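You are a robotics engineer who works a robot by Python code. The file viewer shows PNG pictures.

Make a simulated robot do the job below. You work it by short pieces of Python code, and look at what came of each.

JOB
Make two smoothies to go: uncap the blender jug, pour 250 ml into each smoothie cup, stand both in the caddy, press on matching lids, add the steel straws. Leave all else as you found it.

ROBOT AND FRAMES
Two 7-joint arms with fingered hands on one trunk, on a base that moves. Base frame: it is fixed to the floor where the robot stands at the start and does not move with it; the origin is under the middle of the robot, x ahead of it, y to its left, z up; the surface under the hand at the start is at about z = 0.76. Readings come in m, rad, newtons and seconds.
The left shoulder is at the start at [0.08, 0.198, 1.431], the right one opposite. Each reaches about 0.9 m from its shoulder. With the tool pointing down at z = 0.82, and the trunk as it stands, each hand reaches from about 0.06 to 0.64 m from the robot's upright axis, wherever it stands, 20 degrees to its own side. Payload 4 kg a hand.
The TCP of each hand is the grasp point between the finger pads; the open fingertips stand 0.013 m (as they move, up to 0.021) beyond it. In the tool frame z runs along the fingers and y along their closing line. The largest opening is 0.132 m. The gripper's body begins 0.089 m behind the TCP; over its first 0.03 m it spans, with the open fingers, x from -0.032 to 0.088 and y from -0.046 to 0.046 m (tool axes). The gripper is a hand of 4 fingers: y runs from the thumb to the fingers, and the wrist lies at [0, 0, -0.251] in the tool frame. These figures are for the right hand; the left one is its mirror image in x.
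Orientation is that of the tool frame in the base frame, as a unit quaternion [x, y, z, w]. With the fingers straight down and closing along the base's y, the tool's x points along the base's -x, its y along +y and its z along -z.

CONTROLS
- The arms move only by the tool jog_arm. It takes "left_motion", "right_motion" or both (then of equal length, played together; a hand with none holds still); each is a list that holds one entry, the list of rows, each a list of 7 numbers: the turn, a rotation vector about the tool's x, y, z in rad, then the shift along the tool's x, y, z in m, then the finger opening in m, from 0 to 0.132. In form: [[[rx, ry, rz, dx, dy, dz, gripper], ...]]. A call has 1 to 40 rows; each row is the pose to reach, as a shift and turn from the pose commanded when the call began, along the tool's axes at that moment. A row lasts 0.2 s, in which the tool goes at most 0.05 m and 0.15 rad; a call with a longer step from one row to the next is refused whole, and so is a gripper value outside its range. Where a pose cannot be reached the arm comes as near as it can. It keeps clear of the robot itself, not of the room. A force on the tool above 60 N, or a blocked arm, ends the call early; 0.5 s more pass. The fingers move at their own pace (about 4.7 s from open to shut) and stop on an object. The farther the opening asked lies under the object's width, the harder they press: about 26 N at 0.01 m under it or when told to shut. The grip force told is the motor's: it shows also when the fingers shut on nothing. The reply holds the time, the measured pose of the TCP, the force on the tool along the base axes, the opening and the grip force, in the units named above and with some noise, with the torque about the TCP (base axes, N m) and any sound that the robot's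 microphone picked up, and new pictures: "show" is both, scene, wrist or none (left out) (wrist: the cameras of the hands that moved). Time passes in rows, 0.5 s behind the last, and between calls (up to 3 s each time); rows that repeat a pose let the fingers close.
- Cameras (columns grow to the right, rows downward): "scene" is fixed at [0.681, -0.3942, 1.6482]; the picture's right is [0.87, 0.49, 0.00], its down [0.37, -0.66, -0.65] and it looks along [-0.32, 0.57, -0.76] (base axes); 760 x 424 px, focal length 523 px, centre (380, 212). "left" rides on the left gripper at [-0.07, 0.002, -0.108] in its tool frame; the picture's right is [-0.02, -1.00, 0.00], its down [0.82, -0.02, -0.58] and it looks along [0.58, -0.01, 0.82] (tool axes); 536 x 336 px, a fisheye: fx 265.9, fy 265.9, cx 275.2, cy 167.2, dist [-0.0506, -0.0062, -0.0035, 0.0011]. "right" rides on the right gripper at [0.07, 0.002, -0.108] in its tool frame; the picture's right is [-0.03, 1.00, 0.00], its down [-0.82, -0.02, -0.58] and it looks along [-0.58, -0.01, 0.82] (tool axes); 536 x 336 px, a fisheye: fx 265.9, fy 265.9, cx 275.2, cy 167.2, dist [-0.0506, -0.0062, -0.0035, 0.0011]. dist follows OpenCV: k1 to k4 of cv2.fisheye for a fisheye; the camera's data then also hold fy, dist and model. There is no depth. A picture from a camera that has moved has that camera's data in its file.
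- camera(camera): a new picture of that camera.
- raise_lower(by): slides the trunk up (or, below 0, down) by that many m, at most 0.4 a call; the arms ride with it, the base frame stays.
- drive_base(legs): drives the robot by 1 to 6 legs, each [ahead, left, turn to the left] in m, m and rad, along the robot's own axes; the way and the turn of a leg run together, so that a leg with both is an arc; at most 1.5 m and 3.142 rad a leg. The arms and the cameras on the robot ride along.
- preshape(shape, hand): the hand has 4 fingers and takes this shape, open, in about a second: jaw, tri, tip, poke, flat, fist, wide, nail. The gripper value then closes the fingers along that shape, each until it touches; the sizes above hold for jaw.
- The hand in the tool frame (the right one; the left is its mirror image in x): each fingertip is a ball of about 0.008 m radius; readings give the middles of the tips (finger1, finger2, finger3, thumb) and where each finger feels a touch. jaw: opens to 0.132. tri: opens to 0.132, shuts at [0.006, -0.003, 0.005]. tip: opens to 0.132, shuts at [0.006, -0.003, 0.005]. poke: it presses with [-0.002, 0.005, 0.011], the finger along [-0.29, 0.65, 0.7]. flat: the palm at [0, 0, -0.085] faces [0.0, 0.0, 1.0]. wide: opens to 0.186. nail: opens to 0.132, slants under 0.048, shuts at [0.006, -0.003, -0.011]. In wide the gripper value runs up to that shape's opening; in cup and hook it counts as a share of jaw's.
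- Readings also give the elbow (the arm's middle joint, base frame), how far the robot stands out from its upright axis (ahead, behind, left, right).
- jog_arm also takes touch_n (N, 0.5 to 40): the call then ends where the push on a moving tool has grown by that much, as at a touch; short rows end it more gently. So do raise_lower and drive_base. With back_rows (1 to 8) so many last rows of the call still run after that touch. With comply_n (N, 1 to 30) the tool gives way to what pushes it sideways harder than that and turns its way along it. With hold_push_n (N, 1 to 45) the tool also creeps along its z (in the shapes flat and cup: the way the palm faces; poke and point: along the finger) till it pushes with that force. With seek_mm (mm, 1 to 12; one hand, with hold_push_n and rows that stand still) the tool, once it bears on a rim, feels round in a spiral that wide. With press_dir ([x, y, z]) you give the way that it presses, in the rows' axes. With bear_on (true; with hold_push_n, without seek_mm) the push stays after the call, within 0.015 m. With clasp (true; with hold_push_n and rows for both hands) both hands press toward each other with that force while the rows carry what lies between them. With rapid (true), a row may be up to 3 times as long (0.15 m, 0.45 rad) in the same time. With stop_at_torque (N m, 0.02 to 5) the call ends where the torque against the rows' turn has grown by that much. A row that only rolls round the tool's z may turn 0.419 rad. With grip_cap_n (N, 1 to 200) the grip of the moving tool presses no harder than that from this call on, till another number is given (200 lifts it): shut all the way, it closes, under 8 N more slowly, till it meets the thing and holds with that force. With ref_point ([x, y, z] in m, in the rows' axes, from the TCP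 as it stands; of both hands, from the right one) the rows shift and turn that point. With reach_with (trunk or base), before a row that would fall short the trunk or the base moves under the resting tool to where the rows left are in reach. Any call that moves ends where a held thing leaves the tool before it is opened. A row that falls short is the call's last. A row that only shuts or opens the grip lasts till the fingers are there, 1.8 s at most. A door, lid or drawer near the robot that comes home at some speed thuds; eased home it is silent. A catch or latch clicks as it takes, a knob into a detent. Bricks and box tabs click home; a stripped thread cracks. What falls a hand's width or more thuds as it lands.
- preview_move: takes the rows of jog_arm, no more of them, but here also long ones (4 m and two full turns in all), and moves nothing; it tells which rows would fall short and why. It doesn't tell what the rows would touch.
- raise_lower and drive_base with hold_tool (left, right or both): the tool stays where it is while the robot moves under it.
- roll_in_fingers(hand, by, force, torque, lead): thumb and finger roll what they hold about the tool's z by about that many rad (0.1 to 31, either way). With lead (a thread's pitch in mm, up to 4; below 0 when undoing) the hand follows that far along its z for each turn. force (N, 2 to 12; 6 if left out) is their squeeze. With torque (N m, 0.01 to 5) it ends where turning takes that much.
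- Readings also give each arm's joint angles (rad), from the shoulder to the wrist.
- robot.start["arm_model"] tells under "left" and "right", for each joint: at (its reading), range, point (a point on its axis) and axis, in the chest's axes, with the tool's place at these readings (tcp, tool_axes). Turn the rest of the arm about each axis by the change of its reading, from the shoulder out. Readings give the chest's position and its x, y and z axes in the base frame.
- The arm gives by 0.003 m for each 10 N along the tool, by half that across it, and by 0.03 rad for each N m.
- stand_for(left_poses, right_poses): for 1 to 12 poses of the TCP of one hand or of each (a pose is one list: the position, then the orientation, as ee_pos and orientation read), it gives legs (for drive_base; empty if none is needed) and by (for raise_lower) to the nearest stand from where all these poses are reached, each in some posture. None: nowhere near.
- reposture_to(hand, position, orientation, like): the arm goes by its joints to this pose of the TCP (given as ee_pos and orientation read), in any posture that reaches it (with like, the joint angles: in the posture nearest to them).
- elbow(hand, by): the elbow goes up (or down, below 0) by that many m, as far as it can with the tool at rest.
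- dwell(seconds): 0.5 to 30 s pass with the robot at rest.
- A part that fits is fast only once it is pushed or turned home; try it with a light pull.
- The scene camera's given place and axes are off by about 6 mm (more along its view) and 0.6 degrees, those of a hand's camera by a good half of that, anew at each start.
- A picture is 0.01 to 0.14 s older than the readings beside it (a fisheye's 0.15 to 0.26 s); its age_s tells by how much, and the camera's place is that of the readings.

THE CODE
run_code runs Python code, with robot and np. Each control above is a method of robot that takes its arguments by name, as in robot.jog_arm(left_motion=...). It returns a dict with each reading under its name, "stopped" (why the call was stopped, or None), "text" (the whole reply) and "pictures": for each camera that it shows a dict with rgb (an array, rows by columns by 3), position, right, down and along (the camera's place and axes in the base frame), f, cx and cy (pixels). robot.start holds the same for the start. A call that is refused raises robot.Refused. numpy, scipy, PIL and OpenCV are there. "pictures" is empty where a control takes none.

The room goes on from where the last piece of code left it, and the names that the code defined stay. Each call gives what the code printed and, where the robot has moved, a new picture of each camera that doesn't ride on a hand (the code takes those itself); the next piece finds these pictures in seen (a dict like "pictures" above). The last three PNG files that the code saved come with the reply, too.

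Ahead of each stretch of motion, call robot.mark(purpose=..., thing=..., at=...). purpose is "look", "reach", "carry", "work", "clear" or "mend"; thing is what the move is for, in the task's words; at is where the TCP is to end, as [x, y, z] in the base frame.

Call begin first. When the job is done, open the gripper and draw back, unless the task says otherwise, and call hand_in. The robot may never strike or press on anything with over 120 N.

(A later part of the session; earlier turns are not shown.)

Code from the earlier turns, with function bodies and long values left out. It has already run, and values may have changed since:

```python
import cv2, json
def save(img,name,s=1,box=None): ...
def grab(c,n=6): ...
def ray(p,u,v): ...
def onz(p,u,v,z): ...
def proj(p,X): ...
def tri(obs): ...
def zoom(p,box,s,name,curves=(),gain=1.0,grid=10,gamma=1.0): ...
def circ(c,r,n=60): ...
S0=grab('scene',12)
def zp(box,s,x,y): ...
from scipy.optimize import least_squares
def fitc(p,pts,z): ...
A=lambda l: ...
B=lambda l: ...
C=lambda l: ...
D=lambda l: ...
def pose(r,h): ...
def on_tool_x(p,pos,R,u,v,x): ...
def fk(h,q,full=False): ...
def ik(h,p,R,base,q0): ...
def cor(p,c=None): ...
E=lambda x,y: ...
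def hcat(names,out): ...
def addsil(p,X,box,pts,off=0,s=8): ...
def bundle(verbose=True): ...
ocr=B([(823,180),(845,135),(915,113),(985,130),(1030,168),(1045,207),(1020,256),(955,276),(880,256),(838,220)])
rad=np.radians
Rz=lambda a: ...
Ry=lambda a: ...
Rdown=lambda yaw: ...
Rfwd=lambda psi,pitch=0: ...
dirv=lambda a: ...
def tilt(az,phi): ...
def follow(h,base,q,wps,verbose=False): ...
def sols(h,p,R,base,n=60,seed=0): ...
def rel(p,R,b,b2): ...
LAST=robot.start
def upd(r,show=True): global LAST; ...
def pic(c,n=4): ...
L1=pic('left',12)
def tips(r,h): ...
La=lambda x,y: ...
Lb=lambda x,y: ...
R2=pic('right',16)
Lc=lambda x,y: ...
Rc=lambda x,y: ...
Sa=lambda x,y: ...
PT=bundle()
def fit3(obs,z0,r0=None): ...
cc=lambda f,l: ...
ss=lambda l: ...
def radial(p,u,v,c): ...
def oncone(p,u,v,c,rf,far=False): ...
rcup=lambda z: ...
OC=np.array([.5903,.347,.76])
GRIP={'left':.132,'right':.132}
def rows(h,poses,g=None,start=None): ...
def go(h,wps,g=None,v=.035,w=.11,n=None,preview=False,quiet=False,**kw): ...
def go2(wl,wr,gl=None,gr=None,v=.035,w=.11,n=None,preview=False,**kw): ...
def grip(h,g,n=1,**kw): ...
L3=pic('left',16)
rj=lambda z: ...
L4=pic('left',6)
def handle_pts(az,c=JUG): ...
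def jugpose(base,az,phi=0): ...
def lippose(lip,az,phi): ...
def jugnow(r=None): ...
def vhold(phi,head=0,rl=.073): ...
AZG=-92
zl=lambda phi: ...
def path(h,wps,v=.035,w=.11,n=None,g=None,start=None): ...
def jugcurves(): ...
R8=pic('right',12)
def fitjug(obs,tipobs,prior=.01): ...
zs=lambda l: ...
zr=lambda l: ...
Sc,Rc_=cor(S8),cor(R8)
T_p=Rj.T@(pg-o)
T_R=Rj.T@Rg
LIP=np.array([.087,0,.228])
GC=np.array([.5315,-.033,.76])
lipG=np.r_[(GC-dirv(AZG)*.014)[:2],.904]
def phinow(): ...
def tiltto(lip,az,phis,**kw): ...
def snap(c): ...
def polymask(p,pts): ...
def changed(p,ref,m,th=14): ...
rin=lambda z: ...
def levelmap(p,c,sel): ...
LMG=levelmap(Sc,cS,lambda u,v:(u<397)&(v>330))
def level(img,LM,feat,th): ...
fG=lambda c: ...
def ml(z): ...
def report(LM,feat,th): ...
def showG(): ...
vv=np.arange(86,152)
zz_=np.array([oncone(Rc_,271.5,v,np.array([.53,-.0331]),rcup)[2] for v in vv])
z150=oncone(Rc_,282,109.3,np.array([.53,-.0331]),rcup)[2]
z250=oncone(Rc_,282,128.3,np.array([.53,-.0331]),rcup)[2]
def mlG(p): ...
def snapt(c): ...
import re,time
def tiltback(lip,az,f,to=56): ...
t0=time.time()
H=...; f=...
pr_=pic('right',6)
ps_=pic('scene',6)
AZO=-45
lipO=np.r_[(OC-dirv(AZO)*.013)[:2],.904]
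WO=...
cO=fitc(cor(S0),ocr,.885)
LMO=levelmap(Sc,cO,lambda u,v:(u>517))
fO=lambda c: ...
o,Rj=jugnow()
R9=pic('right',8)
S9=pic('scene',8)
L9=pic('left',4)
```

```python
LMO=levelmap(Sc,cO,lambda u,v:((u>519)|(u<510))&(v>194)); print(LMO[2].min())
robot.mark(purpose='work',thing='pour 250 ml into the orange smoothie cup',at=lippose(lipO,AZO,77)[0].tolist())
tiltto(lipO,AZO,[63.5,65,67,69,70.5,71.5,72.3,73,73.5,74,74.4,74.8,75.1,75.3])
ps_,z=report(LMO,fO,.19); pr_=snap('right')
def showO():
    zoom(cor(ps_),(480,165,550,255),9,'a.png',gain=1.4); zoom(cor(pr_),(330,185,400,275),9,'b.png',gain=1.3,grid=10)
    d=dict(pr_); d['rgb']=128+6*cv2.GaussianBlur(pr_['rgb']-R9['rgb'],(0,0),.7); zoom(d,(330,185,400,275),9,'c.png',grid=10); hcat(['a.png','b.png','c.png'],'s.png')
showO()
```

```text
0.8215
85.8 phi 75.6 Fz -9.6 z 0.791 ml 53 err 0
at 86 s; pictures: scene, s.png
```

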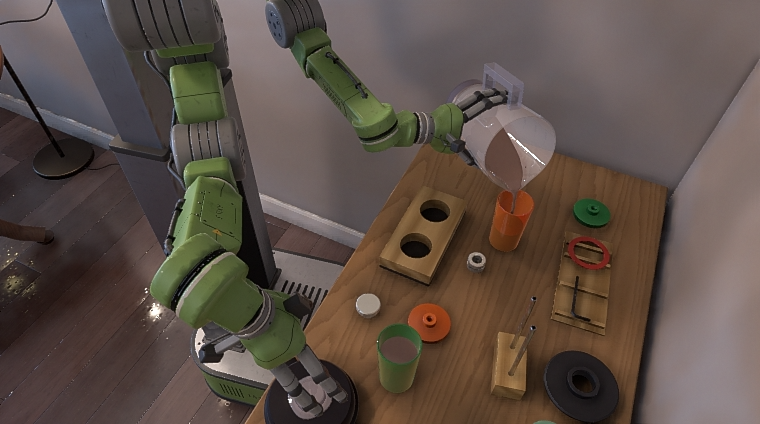

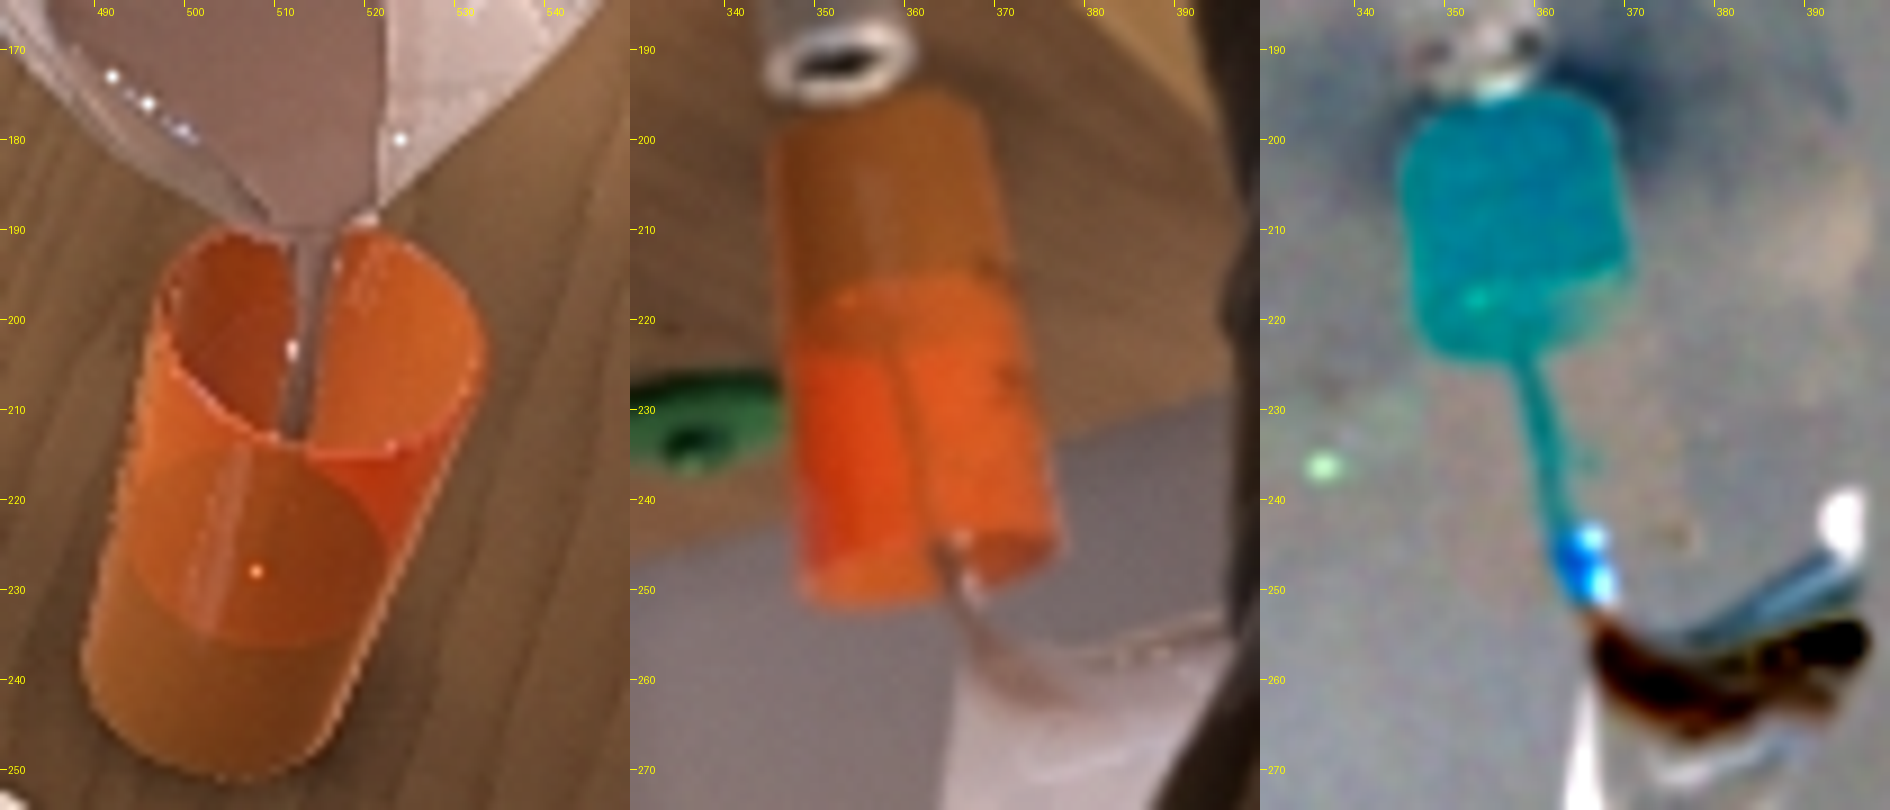

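```python
H=[]; f=75.4
try:
  for it in range(50):
    ps_=snap('scene'); z,e=level(ps_['rgb'],LMO,fO,.19); V=250+(z-.850)*3300; H.append(V)
    k=min(3,len(H)-1); dV=(H[-1]-H[-1-k])/k if k else None
    print(f,round(z,4),round(V),e,dV and round(dV,1))
    if V+2.0*max(dV if dV is not None else 3,0)>=249 or (z<.82 and it>3): break
    if (it==0 and V<228) or (k>=3 and dV<2.2 and V<238):
        f+=1.7 if V<205 else 1.1 if V<228 else .5; tiltto(lipO,AZO,[f]); H=[]
finally:
    tiltback(lipO,AZO,f,62.5)
upd(robot.dwell(seconds=1.0))
pr_=pic('right',4); ps_=pic('scene',6); pl_=pic('left',8); print(level(ps_['rgb'],LMO,fO,.19)); showO()
zoom(pl_,(470,0,536,135),7,'l.png',gain=1.3)
```

```text
75.4 0.8335 196 3 None
77.10000000000001 0.8355 202 3 None
77.10000000000001 0.8357 203 3 0.8
77.10000000000001 0.838 210 3 4.1
77.10000000000001 0.838 210 2 2.8
77.10000000000001 0.8405 219 2 5.2
77.10000000000001 0.8405 219 1 2.7
77.10000000000001 0.8405 219 2 2.7
77.10000000000001 0.841 220 3 0.5
78.2 0.8442 231 2 None
78.2 0.8447 233 1 1.6
78.2 0.8462 238 1 3.3
78.2 0.847 240 4 3.0
78.2 0.848 243 5 3.6
t 96.2 stopped None base [0.0477, 0.1694, 0.253] chest z 1.3459 {'left_mean force': [0.04, -0.05, -9.05], 'left_touch': [[-0.0192, 0.065, -0.0007], [0.0178, 0.0616, 0.0038], [0.0187, -0.0658, -0.0004], [-0.0191, -0.0643, -0.0241]], 'right_mean force': [0.08, 0.06, -0.1]}
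  left [0.49, 0.4454, 0.9385] z [ 0.738  0.651 -0.179] F [0.1, 0.2, -8.8] T [-0.2, -0.22, 0.04] w 0.1228 g 26.2 q [-0.68 -0.85  1.13  1.08  1.3   1.32 -1.32]
  right [0.4465, -0.1444, 0.9655] z [ 0.235  0.29  -0.928] F [-0.4, -0.6, -0.6] T [-0.02, 0.03, 0.0] w 0.1317 g 0.0 q [ 1.07 -0.78  1.38  1.38  2.44  2.67 -1.09]
(np.float64(0.8519999999999899), np.int64(6))
at 96 s; pictures: scene, s.png, l.png
```

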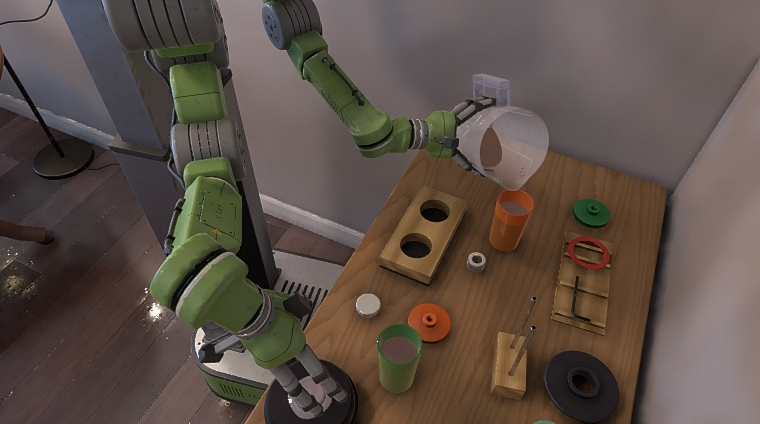

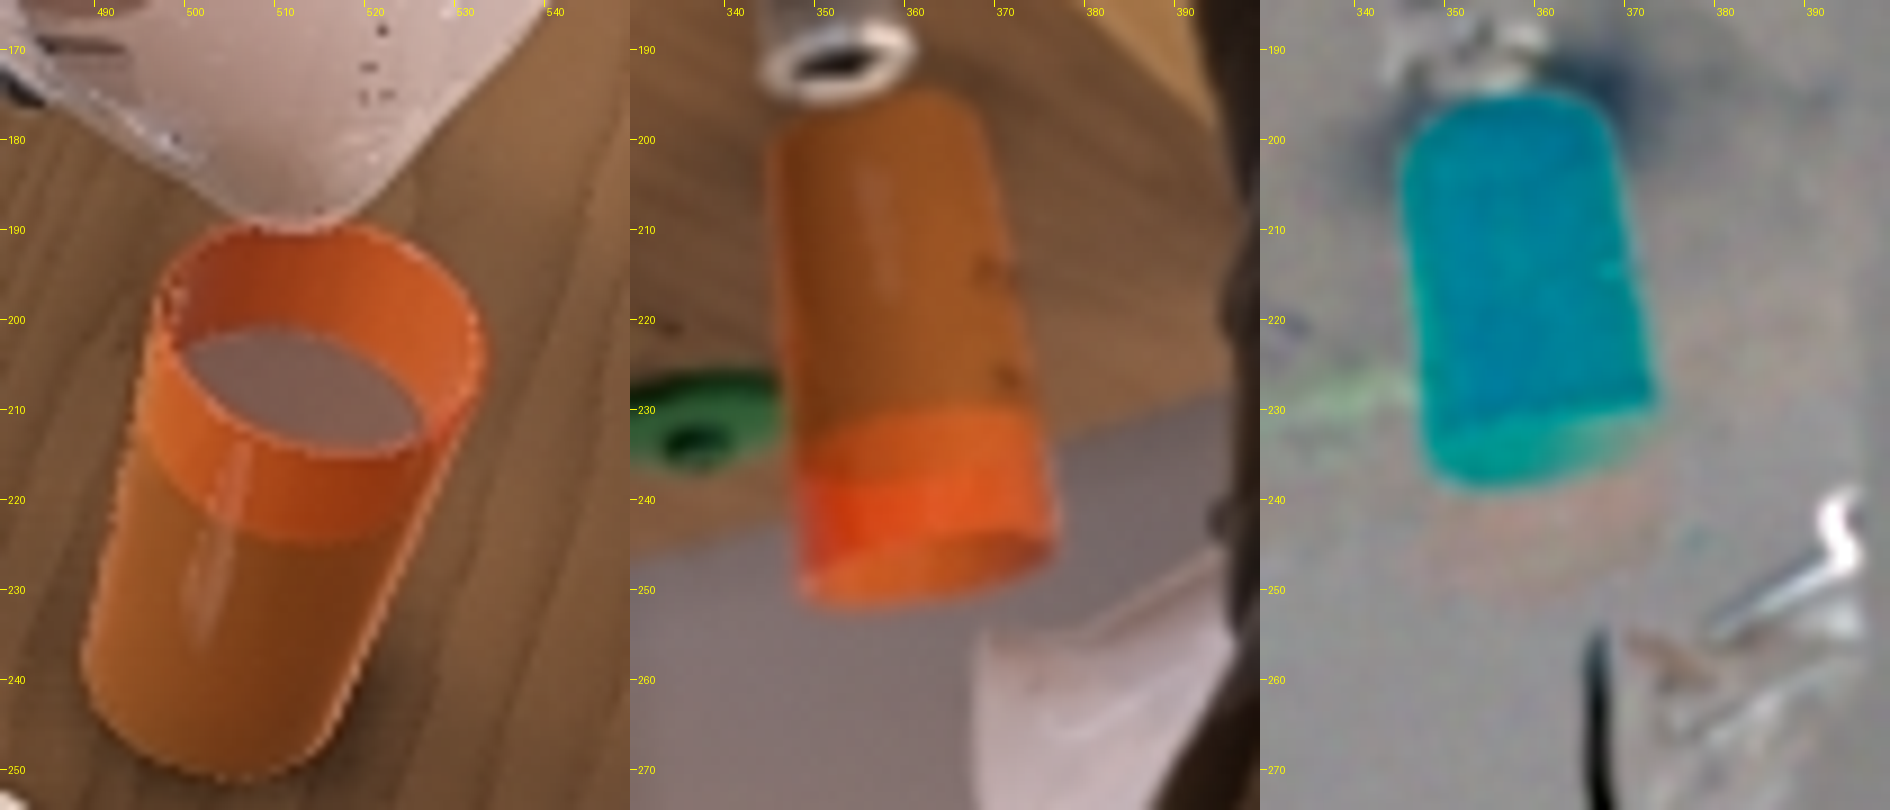

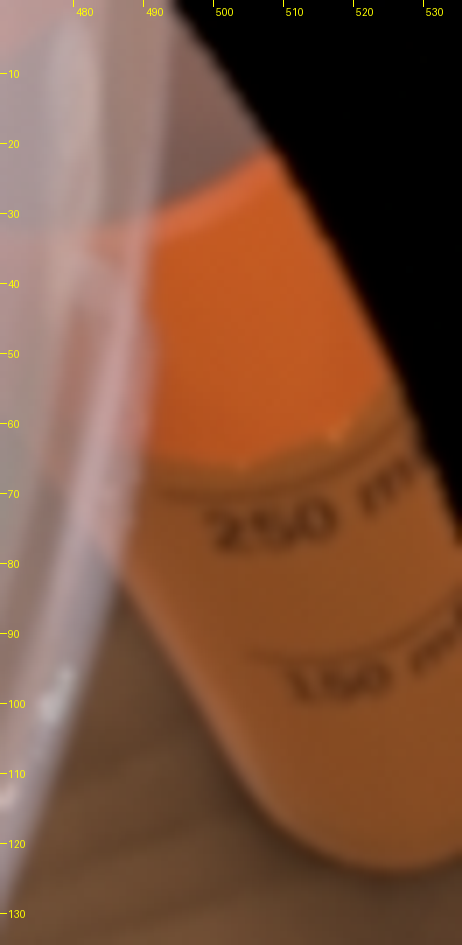

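```python
JB=np.array([.498,.521,.76])
WB=[lippose([.575,.385,.95],-41,46),jugpose([.47,.527,.805],-20,18),jugpose([*JB[:2],.772],0,0)]
def chk(WB):
  for p,R in path('left',WB,v=.026,w=.09):
    Rj=R@T_R.T;o=p-Rj@T_p; pts=np.r_[circ([0,0,0],.058),circ([0,0,.06],.062),circ([0,0,.11],.083),circ([0,0,.15],.087),circ([0,0,.19],.073),circ([0,0,.228],.078),[LIP]]@Rj.T+o
    def clr(c,r,top): return np.hypot(np.maximum(np.linalg.norm(pts[:,:2]-c[:2],axis=1)-r,0),np.maximum(pts[:,2]-top,0)).min().round(3)
    print(p.round(2),'low',pts[:,2].min().round(3),clr(OC,.036,.886),'ymax',pts[:,1].max().round(2),'wrist',(p-.251*R[:,2]).round(2))
chk(WB)
r=go('left',WB+[jugpose([*JB[:2],.755],0,0)],preview=True)
if 'every row' in r['text']:
    robot.mark(purpose='carry',thing='blender jug',at=jugpose(JB,0)[0].tolist())
    go('left',WB,v=.026,w=.09)
    go('left',[jugpose([*JB[:2],.754],0,0)],v=.004,touch_n=7)
    o,Rj=jugnow(); print(o,phinow())
S10=pic('scene',4); zoom(cor(S10),(400,60,570,260),5,'s.png',jugcurves(),gain=1.4)
```

```text
[0.49 0.45 0.94] low 0.822 0.021 ymax 0.57 wrist [0.3  0.29 0.98]
[0.48 0.45 0.94] low 0.82 0.031 ymax 0.58 wrist [0.3  0.29 0.99]
[0.48 0.46 0.95] low 0.817 0.046 ymax 0.58 wrist [0.29 0.3  0.99]
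[0.48 0.47 0.95] low 0.814 0.057 ymax 0.58 wrist [0.29 0.3  0.99]
[0.48 0.48 0.95] low 0.81 0.06 ymax 0.58 wrist [0.3  0.31 0.99]
[0.48 0.48 0.95] low 0.806 0.061 ymax 0.59 wrist [0.3  0.31 0.98]
[0.49 0.49 0.95] low 0.802 0.062 ymax 0.59 wrist [0.32 0.31 0.98]
[0.49 0.5  0.94] low 0.798 0.064 ymax 0.59 wrist [0.33 0.31 0.97]
[0.5  0.5  0.94] low 0.794 0.066 ymax 0.59 wrist [0.34 0.31 0.96]
[0.5  0.51 0.94] low 0.791 0.069 ymax 0.59 wrist [0.36 0.3  0.96]
[0.51 0.51 0.93] low 0.788 0.072 ymax 0.6 wrist [0.37 0.3  0.95]
[0.51 0.52 0.93] low 0.786 0.073 ymax 0.6 wrist [0.39 0.3  0.95]
[0.5  0.52 0.93] low 0.783 0.073 ymax 0.6 wrist [0.4  0.29 0.94]
[0.5  0.52 0.92] low 0.78 0.074 ymax 0.6 wrist [0.41 0.29 0.94]
[0.5  0.52 0.92] low 0.778 0.075 ymax 0.61 wrist [0.42 0.28 0.93]
[0.5  0.52 0.91] low 0.775 0.076 ymax 0.61 wrist [0.43 0.28 0.92]
[0.5  0.52 0.91] low 0.773 0.077 ymax 0.61 wrist [0.44 0.28 0.91]
[0.49 0.52 0.9 ] low 0.772 0.078 ymax 0.61 wrist [0.45 0.27 0.91]
16 every row is in reach
left fingertips at the last pose, as now bent (base frame): [[0.43, 0.54, 0.907], [0.433, 0.54, 0.871], [0.566, 0.512, 0.87], [0.571, 0.51, 0.907]]
t 100.1 stopped None base [0.0477, 0.1694, 0.253] chest z 1.3463 {'left_touch': [[-0.0178, 0.0654, -0.0014], [0.0182, 0.0621, 0.0041], [0.0181, -0.0653, 0.0004], [-0.019, -0.0652, -0.022]], "left joints allow a turn about the tool's z of": [2.793, -3.316]}
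  left [0.4959, 0.5202, 0.9055] z [ 0.196  0.981 -0.012] F [-0.4, 0.1, -9.8] T [0.02, -0.11, 0.0] w 0.1224 g 26.3 q [-0.55 -0.05  0.6   0.65  0.94  2.03 -0.32]
  right [0.4466, -0.1446, 0.9653] z [ 0.235  0.29  -0.928] F [0.3, 0.1, 0.3] T [-0.04, -0.01, 0.03] w 0.1317 g 0.1 q [ 1.07 -0.78  1.39  1.38  2.44  2.67 -1.1 ]
t 102.0 stopped stopped in row 7 (left hand): the force on the tool changed by as much as was asked; the commanded pose now lies on the row's line, as far along as the tool got base [0.0477, 0.1694, 0.253] chest z 1.3463 {'left_touch': [[-0.0197, 0.0661, -0.0012], [0.018, 0.0627, 0.0045], [0.0185, -0.0654, -0.0008], [-0.0191, -0.0647, -0.023]], "left joints allow a turn about the tool's z of": [2.967, -3.316], 'stopped in row 7 (left hand)': "the force on the tool changed by as much as was asked; the commanded pose now lies on the row's line, as far along as the tool got"}
  left [0.496, 0.5236, 0.8923] z [ 0.195  0.981 -0.021] F [1.4, -0.3, -5.8] T [0.13, -0.31, -0.04] w 0.1222 g 26.0 q [-0.54 -0.01  0.56  0.61  0.96  2.02 -0.27]
  right [0.4469, -0.1445, 0.9652] z [ 0.235  0.29  -0.928] F [0.3, 0.6, -0.9] T [0.01, 0.0, 0.01] w 0.1317 g 0.0 q [ 1.07 -0.78  1.38  1.38  2.44  2.67 -1.1 ]
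[0.49936367 0.52298316 0.75942228] 0.14283182940623843
at 102 s; pictures: scene, s.png
```

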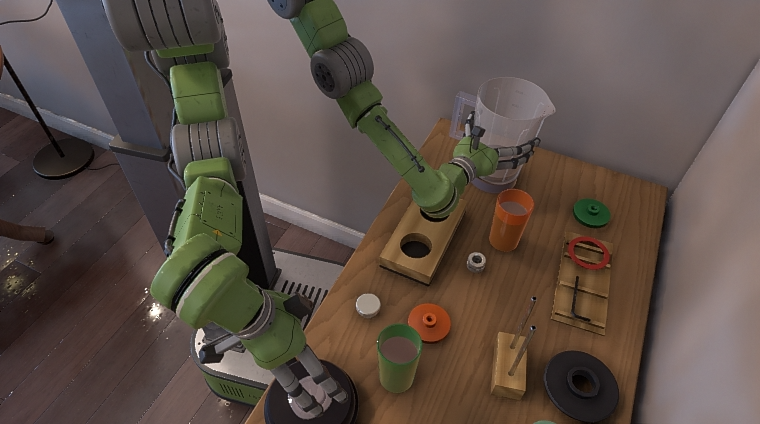

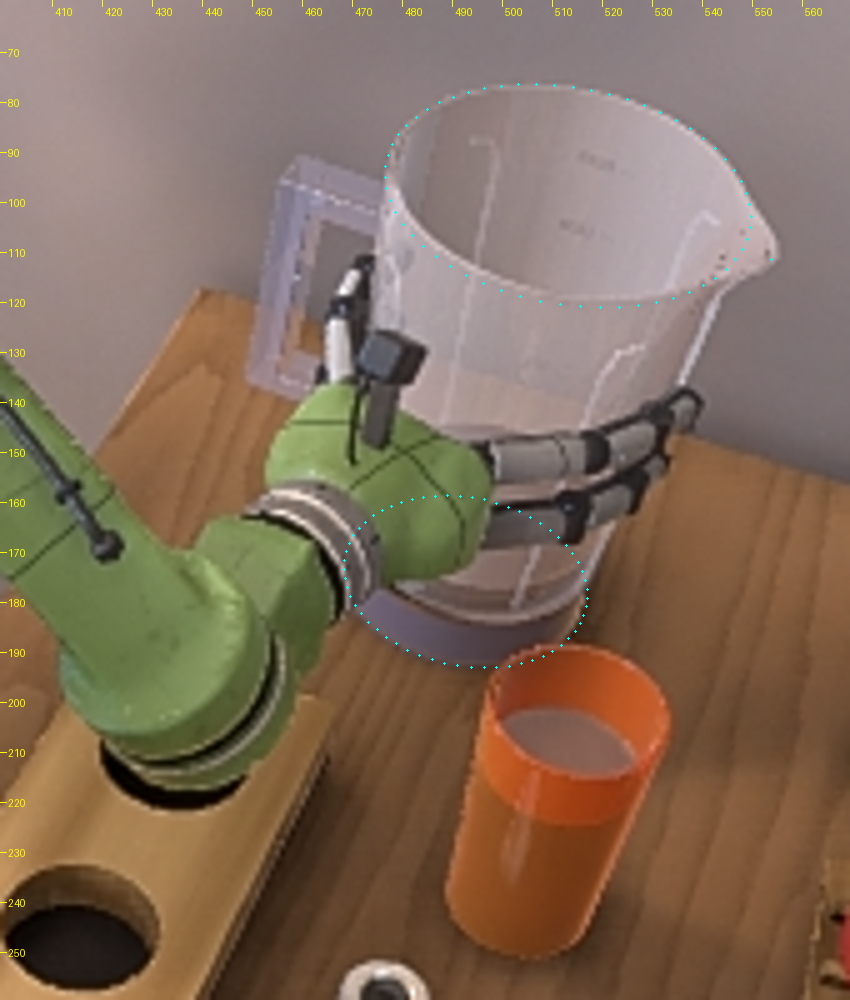

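```python
JB=np.array([.499,.524,.76])
def handpts(h,g):
    sx=1 if h=='right' else -1; P_=[]
    ty=g/2+.009; tz=.013-.008*(abs(g-.066)/.066)**2
    for x in [-.018,.018]:
        for s in [-1,1]:
            m=np.array([.03,-.093]); t=np.array([ty,tz]); d=(t-m); nrm=np.array([d[1],-d[0]])/np.linalg.norm(d); bul=.007+.012*(1-min(g,.132)/.132)
            for a in np.linspace(0,1,9):
                q=m+a*d+nrm*bul*np.sin(np.pi*a); P_.append([x,s*q[0],q[1],.0085 if a>.8 else .011])
    for x in [-.018,.018]:
        for y in [-.03,0,.03]: P_.append([x,y,-.103,.018])
    P_+=[[0,0,-.135,.045],[0,0,-.17,.036],[0,0,-.21,.05],[0,0,-.25,.06],[sx*.073,0,-.11,.02],[sx*.05,0,-.12,.012]]
    return np.array(P_)
def cyl(c,r0,r1,z1,z0=.76):
    def f(X):
        r=r0+(r1-r0)*np.clip((X[:,2]-z0)/(z1-z0),0,1); a=np.linalg.norm(X[:,:2]-np.array(c)[:2],axis=1)-r; b=np.maximum(X[:,2]-z1,z0-X[:,2])
        return np.hypot(np.maximum(a,0),np.maximum(b,0))+np.minimum(np.maximum(a,b),0)
    return f
OB={'jug':cyl(JB,.058,.075,.988),'spout':cyl(JB+[.07,0,0],.005,.018,.988,.95),'handle':cyl(JB-[.113,0,0],.012,.012,.952,.839),'oc':cyl(OC,.029,.036,.886),'gc':cyl(GC,.029,.036,.886),
    's1':cyl(PT['s1top'],.004,.004,.963),'s2':cyl(PT['s2top'],.004,.004,.963),'jar':cyl([.56,-.294],.045,.06,.95),'jarh':cyl([.565,-.21],.012,.012,.93),'wall':lambda X:.66+.058*(X[:,0]-.1)-X[:,1]}
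def clearance(h,ps,g):
    gs=np.broadcast_to(g,len(ps)); out={}
    for i,((p,R),gg) in enumerate(zip(ps,gs)):
        P_=handpts(h,gg); X=P_[:,:3]@R.T+p
        for n,f in OB.items():
            d=(f(X)-P_[:,3]).min()
            if d<out.get(n,(9,))[0]: out[n]=(round(float(d),3),i)
    print(h,len(ps),{k:v for k,v in out.items() if v[0]<.08})
p,R=pose(LAST,'left')
WLc=[(p-dirv(79)*.05,Rfwd(79)),(p-dirv(79)*.10+[0,0,.015],Rfwd(79,12)),([.495,.365,.955],Rfwd(82,48)),([.56,.347,.95],Rfwd(88,82)),([*OC[:2],.915],Rdown(90))]
WRc=[([.51,-.06,.945],Rfwd(70,82)),([*GC[:2],.915],Rdown(80))]
ps=path('left',WLc,.03,.12); n=len(ps); gl=np.interp(np.arange(n),[0,4,n-3],[.142,.142,.09])
clearance('left',ps,gl); clearance('left',ps[4:],gl[4:]); clearance('right',path('right',WRc,n=n),np.interp(np.arange(n),[0,n-5],[.132,.09]))
go2(WLc+[([*OC[:2],.865],Rdown(90))],WRc+[([*GC[:2],.865],Rdown(80))],preview=True)
```

```text
left 18 {'jug': (-0.003, 0), 'spout': (0.036, 0), 'handle': (0.008, 1), 'oc': (0.015, 4)}
left 14 {'jug': (0.046, 0), 'spout': (0.076, 13), 'handle': (0.061, 0), 'oc': (0.015, 0)}
right 18 {'gc': (0.018, 17), 'jar': (0.044, 0), 'jarh': (0.046, 2)}
20 every row is in reach
left fingertips at the last pose, as now bent (base frame): [[0.52, 0.364, 0.861], [0.523, 0.328, 0.861], [0.66, 0.329, 0.862], [0.664, 0.365, 0.862]]
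right fingertips at the last pose, as now bent (base frame): [[0.455, -0.037, 0.859], [0.461, -0.002, 0.86], [0.607, -0.028, 0.861], [0.601, -0.063, 0.861]]
at 102 s; pictures: scene
```

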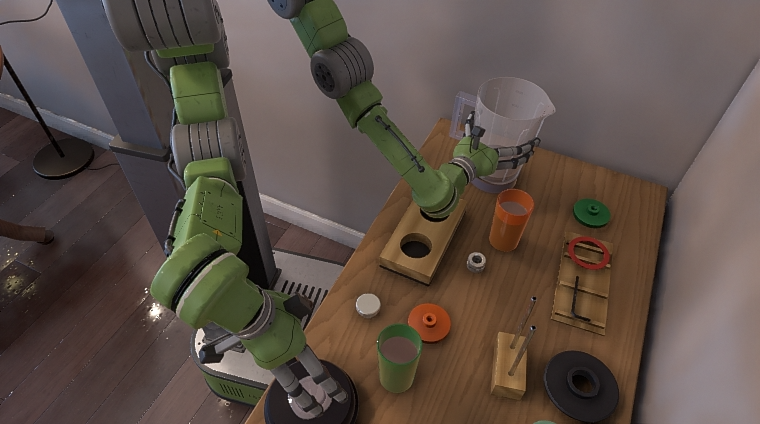

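```python
robot.mark(purpose='clear',thing='blender jug',at=(p-dirv(79)*.10).tolist())
GRIP['left']=.142
upd(robot.jog_arm(left_motion=[[[0,0,0,.001,0,0,.12],[0,0,0,.001,0,0,.142]]]))
WLc=[(p-dirv(79)*.05+[0,0,.003],Rfwd(79,1)),(p-dirv(79)*.10+[-.006,0,.026],Rfwd(79,14)),([.495,.365,.96],Rfwd(82,48)),([.56,.347,.95],Rfwd(88,82)),([*OC[:2],.915],Rdown(90))]
ps=path('left',WLc,.03,.12); n=len(ps); gl=np.interp(np.arange(n),[0,4,n-3],[.142,.142,.09]); clearance('left',ps[3:],gl[3:])
robot.mark(purpose='reach',thing='smoothie cups',at=[*OC[:2],.865])
go2(WLc,WRc,gl=gl,gr=np.interp(np.arange(n),[0,n-5],[.132,.09]),n=n)
L11=pic('left',4); R11=pic('right',4)
zoom(cor(L11),(0,0,536,336),2,'l.png',[circ([*OC[:2],.885],.0357,30)],gain=1.3,grid=20)
zoom(cor(R11),(0,0,536,336),2,'r.png',[circ([*GC[:2],.885],.0357,30)],gain=1.3,grid=20)
print(LAST['left_fingertips'],LAST['right_fingertips'])
```

```text
t 103.7 stopped None base [0.0477, 0.1694, 0.253] chest z 1.3448 {'left_touch': [None, None, None, [-0.0189, -0.058, -0.0387]], "left joints allow a turn about the tool's z of": [2.967, -3.316]}
  left [0.4956, 0.5226, 0.891] z [ 0.187  0.982 -0.023] F [1.1, -0.5, -0.1] T [0.05, 0.09, 0.0] w 0.1442 g 0.1 q [-0.54  0.01  0.55  0.6   0.95  2.02 -0.26]
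  right [0.4454, -0.1454, 0.9654] z [ 0.235  0.29  -0.928] F [0.0, 0.5, -1.1] T [0.01, 0.02, 0.01] w 0.1317 g 0.0 q [ 1.07 -0.78  1.38  1.38  2.44  2.67 -1.1 ]
left 15 {'jug': (0.029, 0), 'spout': (0.076, 14), 'handle': (0.042, 0), 'oc': (0.018, 14)}
t 108.6 stopped None base [0.0477, 0.1694, 0.253] chest z 1.3461 {"left joints allow a turn about the tool's z of": [2.269, -3.84], "right joints allow a turn about the tool's z of": [4.189, -2.269]}
  left [0.5868, 0.3479, 0.9152] z [ 0.001  0.004 -1.   ] F [-0.6, -0.3, 0.3] T [0.0, -0.01, -0.04] w 0.0899 g 0.1 q [-0.33  0.3   0.62  0.95  2.24  2.38 -0.82]
  right [0.5318, -0.0314, 0.9153] z [ 0.004  0.001 -1.   ] F [0.2, 0.7, -0.2] T [0.02, 0.0, -0.01] w 0.088 g 0.0 q [ 0.35 -0.5   1.2   1.24  2.16  2.5  -0.9 ]
[[-0.0178, 0.0531, 0.0056], [0.018, 0.0532, 0.0051], [0.0184, -0.0534, 0.0049], [-0.0176, -0.0531, 0.0058]] [[0.0173, 0.0528, 0.0051], [-0.0188, 0.0528, 0.0057], [-0.0184, -0.052, 0.0063], [0.0185, -0.0525, 0.0055]]
at 109 s; pictures: scene, l.png, r.png
```

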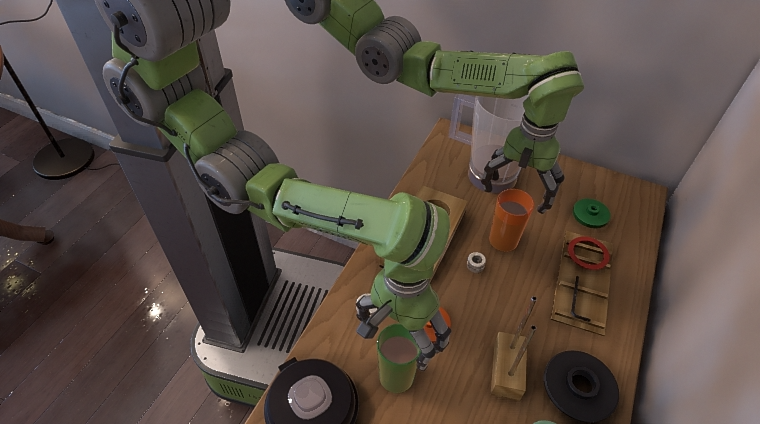

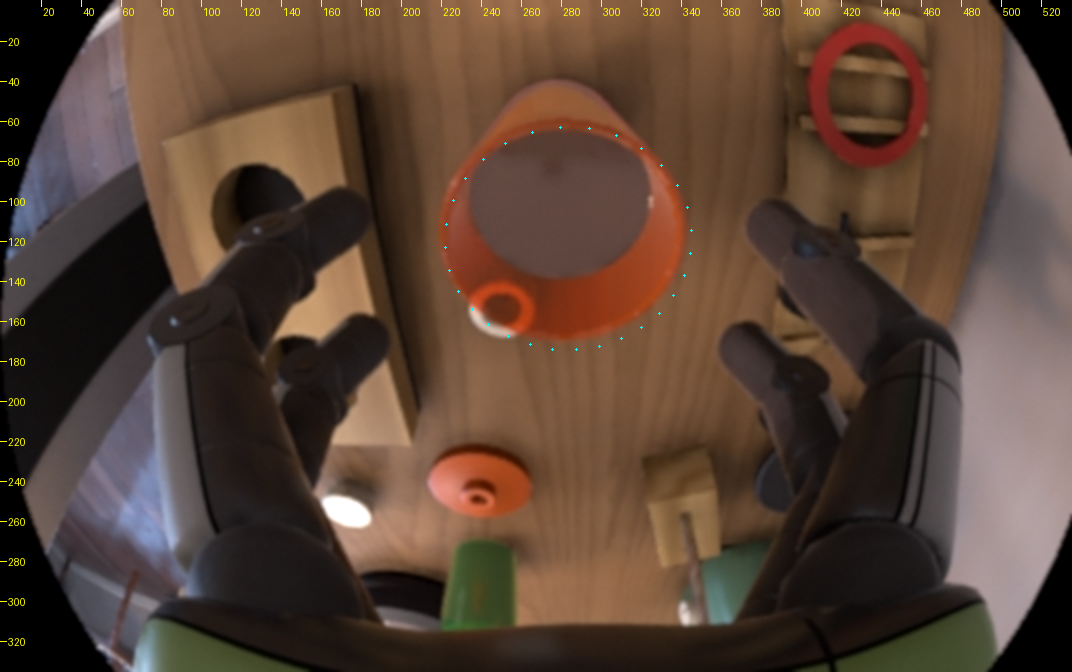

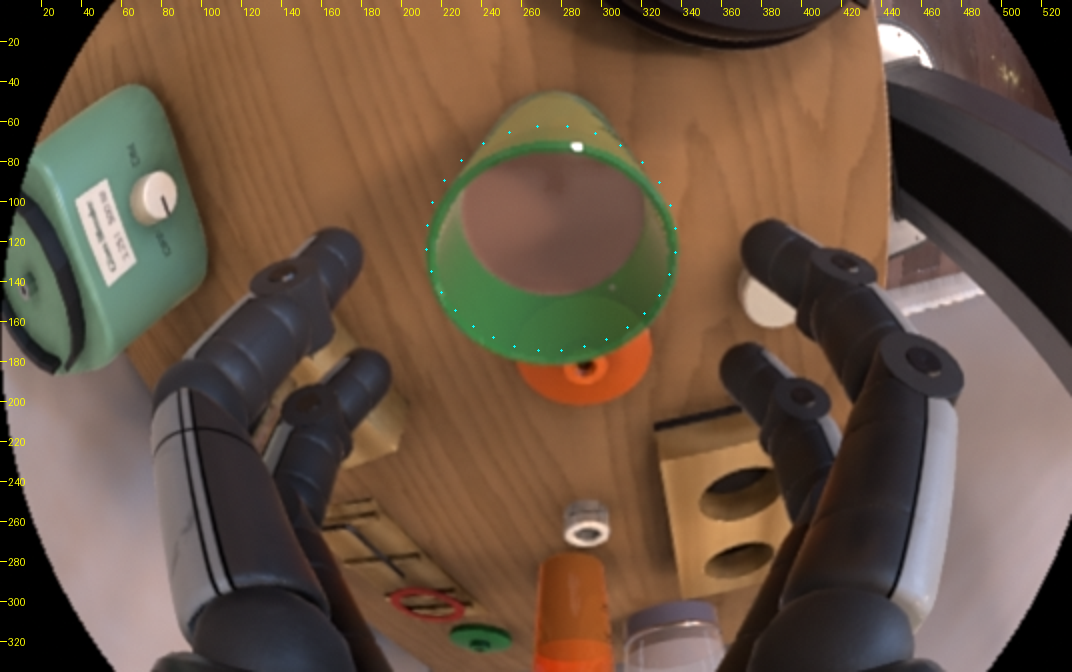

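```python
from scipy.ndimage import map_coordinates,gaussian_filter1d
def edges(p,c,r,span=4,arc=(0,360),n=48):
    a=rad(np.linspace(*arc,n,endpoint=False)); X=np.array(c)+r*np.c_[np.cos(a),np.sin(a),0*a]; X2=np.array(c)+r*np.c_[np.cos(a+.01),np.sin(a+.01),0*a]
    uv=proj(p,X); t=proj(p,X2)-uv; t/=np.linalg.norm(t,axis=1)[:,None]; nr=np.c_[t[:,1],-t[:,0]]; s=np.arange(-span-1,span+1.01,.2); out=[]
    for q,m in zip(uv,nr):
        L_=q+s[:,None]*m; pf=np.stack([map_coordinates(p['rgb'][...,k],[L_[:,1],L_[:,0]],order=1) for k in range(3)],-1)
        g=np.linalg.norm(gaussian_filter1d(pf,3,axis=0,order=1),axis=1)[5:-5]; i=np.argmax(g)
        if 0<i<len(g)-1: out.append(L_[i+5])
    return np.array(out)
def refine(p,c,r,span=4,arc=(0,360),fixr=False):
    c=np.array(c,float)
    for sp in [span,2.5]:
        e=edges(p,c,r,sp,arc); X=np.array([onz(p,u,v,c[2]) for u,v in e])[:,:2]; r0=r
        s=least_squares(lambda x:np.linalg.norm(X-x[:2],axis=1)-(r0 if fixr else x[2]),np.r_[c[:2],r],loss='cauchy',f_scale=.0004); c[:2]=s.x[:2]; r=r0 if fixr else s.x[2]
    return np.round(np.r_[c,r,np.median(np.abs(s.fun)),len(e)],4)
np.set_printoptions(suppress=True,linewidth=150)
Lq,Rq=cor(L11),cor(R11)
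print('oc',refine(Lq,[.589,.3495,.885],.0357)); print('gc',refine(Rq,[.532,-.029,.885],.0357))
print('oc base',refine(Lq,[.589,.3495,.762],.029,arc=(20,160),fixr=True)); print('gc base',refine(Rq,[.532,-.029,.762],.029,arc=(190,330),fixr=True))
for nm,p_ in [('S0',S0),('L1',L1),('R2',R2),('R11',R11),('L3',L3),('L4',L4)]:
    q=cor(p_)
    if nm not in ['L1']: print(nm,'h1',refine(q,[.4366,.321,.797],.0325))
    if nm not in ['L3','L4']: print(nm,'h2',refine(q,[.4425,.217,.797],.0325))
for nm,p_ in [('S0',S0),('L1',L1),('R2',R2),('L11',L11)]: print(nm,'olid',refine(cor(p_),[.538,.088,.769],.0405))
```

```text
oc [ 0.5882  0.3501  0.885   0.0351  0.0001 48.    ]
gc [ 0.5321 -0.0282  0.885   0.0365  0.0001 48.    ]
oc base [ 0.5885  0.3516  0.762   0.029   0.0003 47.    ]
gc base [ 0.5296 -0.0291  0.762   0.029   0.0004 46.    ]
S0 h1 [ 0.4366  0.3211  0.797   0.0322  0.0002 48.    ]
S0 h2 [ 0.443   0.2169  0.797   0.0324  0.0003 48.    ]
L1 h2 [ 0.4416  0.2171  0.797   0.032   0.0002 48.    ]
R2 h1 [ 0.4354  0.3222  0.797   0.0321  0.0002 48.    ]
R2 h2 [ 0.4421  0.2182  0.797   0.0323  0.0002 47.    ]
R11 h1 [ 0.4349  0.3286  0.797   0.0321  0.0003 48.    ]
R11 h2 [ 0.4419  0.2239  0.797   0.0324  0.0003 47.    ]
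L3 h1 [ 0.4384  0.3204  0.797   0.0327  0.0001 47.    ]
L4 h1 [ 0.4386  0.3204  0.797   0.0327  0.0001 47.    ]
S0 olid [ 0.5382  0.0875  0.769   0.0401  0.0002 43.    ]
L1 olid [ 0.5372  0.0878  0.769   0.0403  0.0002 48.    ]
R2 olid [ 0.5377  0.0885  0.769   0.04    0.0001 48.    ]
L11 olid [ 0.5372  0.0928  0.769   0.0395  0.0002 48.    ]
at 109 s; pictures: none, as the robot has not moved
```

```python
OC=np.array([.5883,.3503,.76]); GC=np.array([.5318,-.029,.76])
go2([([*OC[:2],.863],Rdown(90))],[([*GC[:2],.863],Rdown(80))],gl=[.087,.083,.079,.076,.074],gr=[.087,.083,.079,.076,.074],n=5)
GRIP.update(left=.045,right=.045)
upd(robot.jog_arm(left_motion=[[[0,0,0,0,0,0,.045]]],right_motion=[[[0,0,0,0,0,0,.045]]],grip_cap_n=16))
print(LAST['left_fingertips'],LAST['right_fingertips'])
L12=pic('left',3); R12=pic('right',3)
zoom(cor(L12),(100,0,450,336),2,'l.png',[circ([*OC[:2],.885],.0357,30)],gain=1.3,grid=20)
zoom(cor(R12),(100,0,450,336),2,'r.png',[circ([*GC[:2],.885],.0357,30)],gain=1.3,grid=20); hcat(['l.png','r.png'],'a.png')
```

```text
t 110.0 stopped None base [0.0477, 0.1694, 0.253] chest z 1.3461 {"left joints allow a turn about the tool's z of": [2.443, -3.665], "right joints allow a turn about the tool's z of": [4.014, -2.443]}
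  left [0.5904, 0.348, 0.8635] z [ 0.003 -0.003 -1.   ] F [-0.1, 0.1, 0.1] T [-0.02, 0.0, 0.02] w 0.0739 g 0.1 q [-0.32  0.35  0.46  0.94  2.39  2.16 -0.69]
  right [0.5321, -0.0289, 0.8623] z [-0.006 -0.002 -1.   ] F [-0.3, -0.5, -0.9] T [-0.02, 0.01, -0.01] w 0.0736 g 0.1 q [ 0.34 -0.44  1.    1.27  2.29  2.32 -0.77]
t 111.8 stopped None base [0.0477, 0.1694, 0.253] chest z 1.3462 {'left_mean force': [-0.56, -0.23, -0.08], 'left_touch': [[-0.0163, 0.029, 0.0038], [0.0164, 0.03, 0.0053], [0.0159, -0.0305, 0.0053], [-0.0153, -0.0299, 0.0057]], 'right_mean force': [0.34, -0.16, 0.16], 'right_touch': [[0.016, 0.0317, 0.0046], [-0.0144, 0.0285, 0.0045], [-0.0158, -0.0283, 0.0039], [0.0163, -0.0323, 0.005]], "left joints allow a turn about the tool's z of": [2.443, -3.665], "right joints allow a turn about the tool's z of": [4.014, -2.443]}
  left [0.5902, 0.3479, 0.863] z [ 0.003 -0.003 -1.   ] F [0.1, 0.2, -0.6] T [-0.02, -0.01, 0.02] w 0.0538 g 16.3 q [-0.32  0.34  0.46  0.94  2.39  2.16 -0.69]
  right [0.5317, -0.0287, 0.8628] z [-0.006 -0.002 -1.   ] F [-0.8, -0.6, 0.4] T [-0.03, 0.02, -0.03] w 0.0552 g 15.9 q [ 0.34 -0.44  1.    1.27  2.29  2.31 -0.77]
[[-0.018, 0.0346, 0.0048], [0.0182, 0.0356, 0.0052], [0.0184, -0.0361, 0.0053], [-0.0187, -0.0341, 0.0051]] [[0.0183, 0.0355, 0.0046], [-0.0179, 0.0313, 0.0056], [-0.0181, -0.0326, 0.0054], [0.0192, -0.037, 0.0046]]
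at 112 s; pictures: scene, a.png
```

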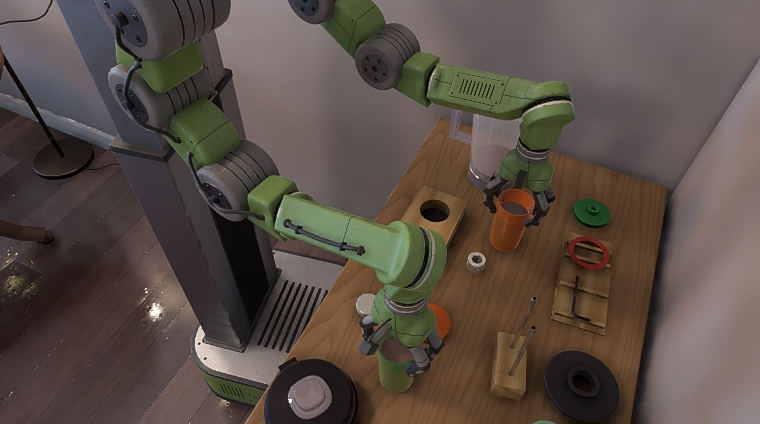

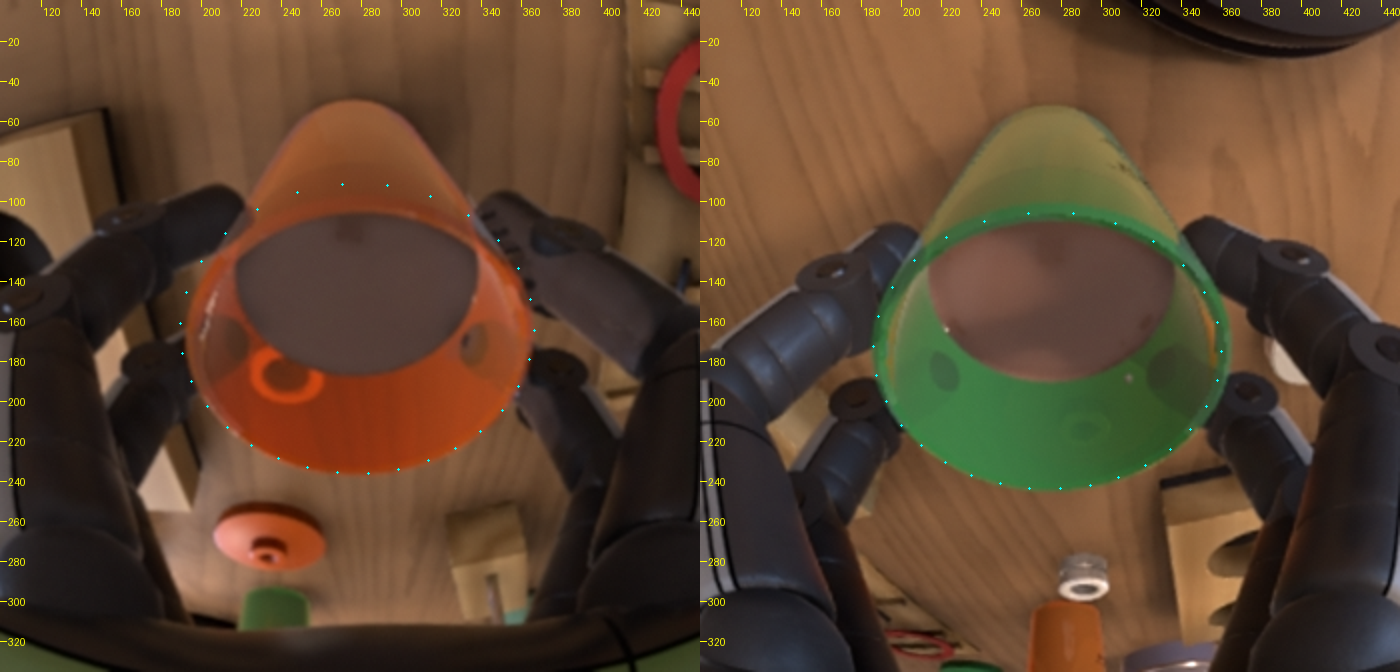

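```python
H1=np.array([.437,.321,.797]); H2=np.array([.4425,.217,.797])
p,R=pose(LAST,'left')
W_=[(p+[-.01,0,.035],Rdown(90)),([.52,.335,.922],Rdown(90)),([H1[0],H1[1]+.001,.909],Rdown(90))]
clearance('left',path('left',W_,.022),.055)
r=go('left',W_+[([H1[0],H1[1],.865],Rdown(90))],preview=True)
if 'every row' in r['text']:
    robot.mark(purpose='carry',thing='orange smoothie cup',at=[*H1[:2],.868])
    go('left',W_,v=.02)
    L13=pic('left',4); S13=pic('scene',4); p,R=pose(LAST,'left')
    zoom(cor(L13),(180,0,380,250),4,'l.png',[circ(H1,.0325,30),circ(p+R@[.001,0,.103],.029,20)],gain=1.3,grid=20)
    zoom(cor(S13),(390,130,490,260),7,'s.png',[circ(H1,.0325,30)],gain=1.3); hcat(['l.png','s.png'],'a.png')
```

```text
left 11 {'jug': (0.039, 2), 'spout': (0.067, 1), 'oc': (-0.007, 1)}
9 every row is in reach
left fingertips at the last pose, as now bent (base frame): [[0.403, 0.341, 0.862], [0.401, 0.305, 0.861], [0.473, 0.304, 0.861], [0.471, 0.341, 0.861]]
t 114.7 stopped None base [0.0477, 0.1694, 0.253] chest z 1.3466 {'left_touch': [[-0.0165, 0.0293, 0.004], [0.0166, 0.0312, 0.0051], [0.0157, -0.0302, 0.0055], [-0.0148, -0.0305, 0.0052]], 'right_touch': [[0.0162, 0.0316, 0.0048], [-0.0148, 0.0279, 0.0043], [-0.016, -0.028, 0.0035], [0.0169, -0.0317, 0.0048]], "left joints allow a turn about the tool's z of": [2.443, -4.014]}
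  left [0.4378, 0.3228, 0.9112] z [-0.003  0.    -1.   ] F [0.8, 0.3, -3.3] T [0.01, -0.03, -0.01] w 0.0538 g 16.0 q [-0.42 -0.35  0.96  1.37  2.05  2.64 -0.93]
  right [0.5316, -0.0286, 0.8629] z [-0.006  0.    -1.   ] F [0.4, 0.1, -1.5] T [-0.02, -0.02, -0.02] w 0.0552 g 15.7 q [ 0.34 -0.44  1.    1.27  2.29  2.31 -0.77]
at 115 s; pictures: scene, a.png
```

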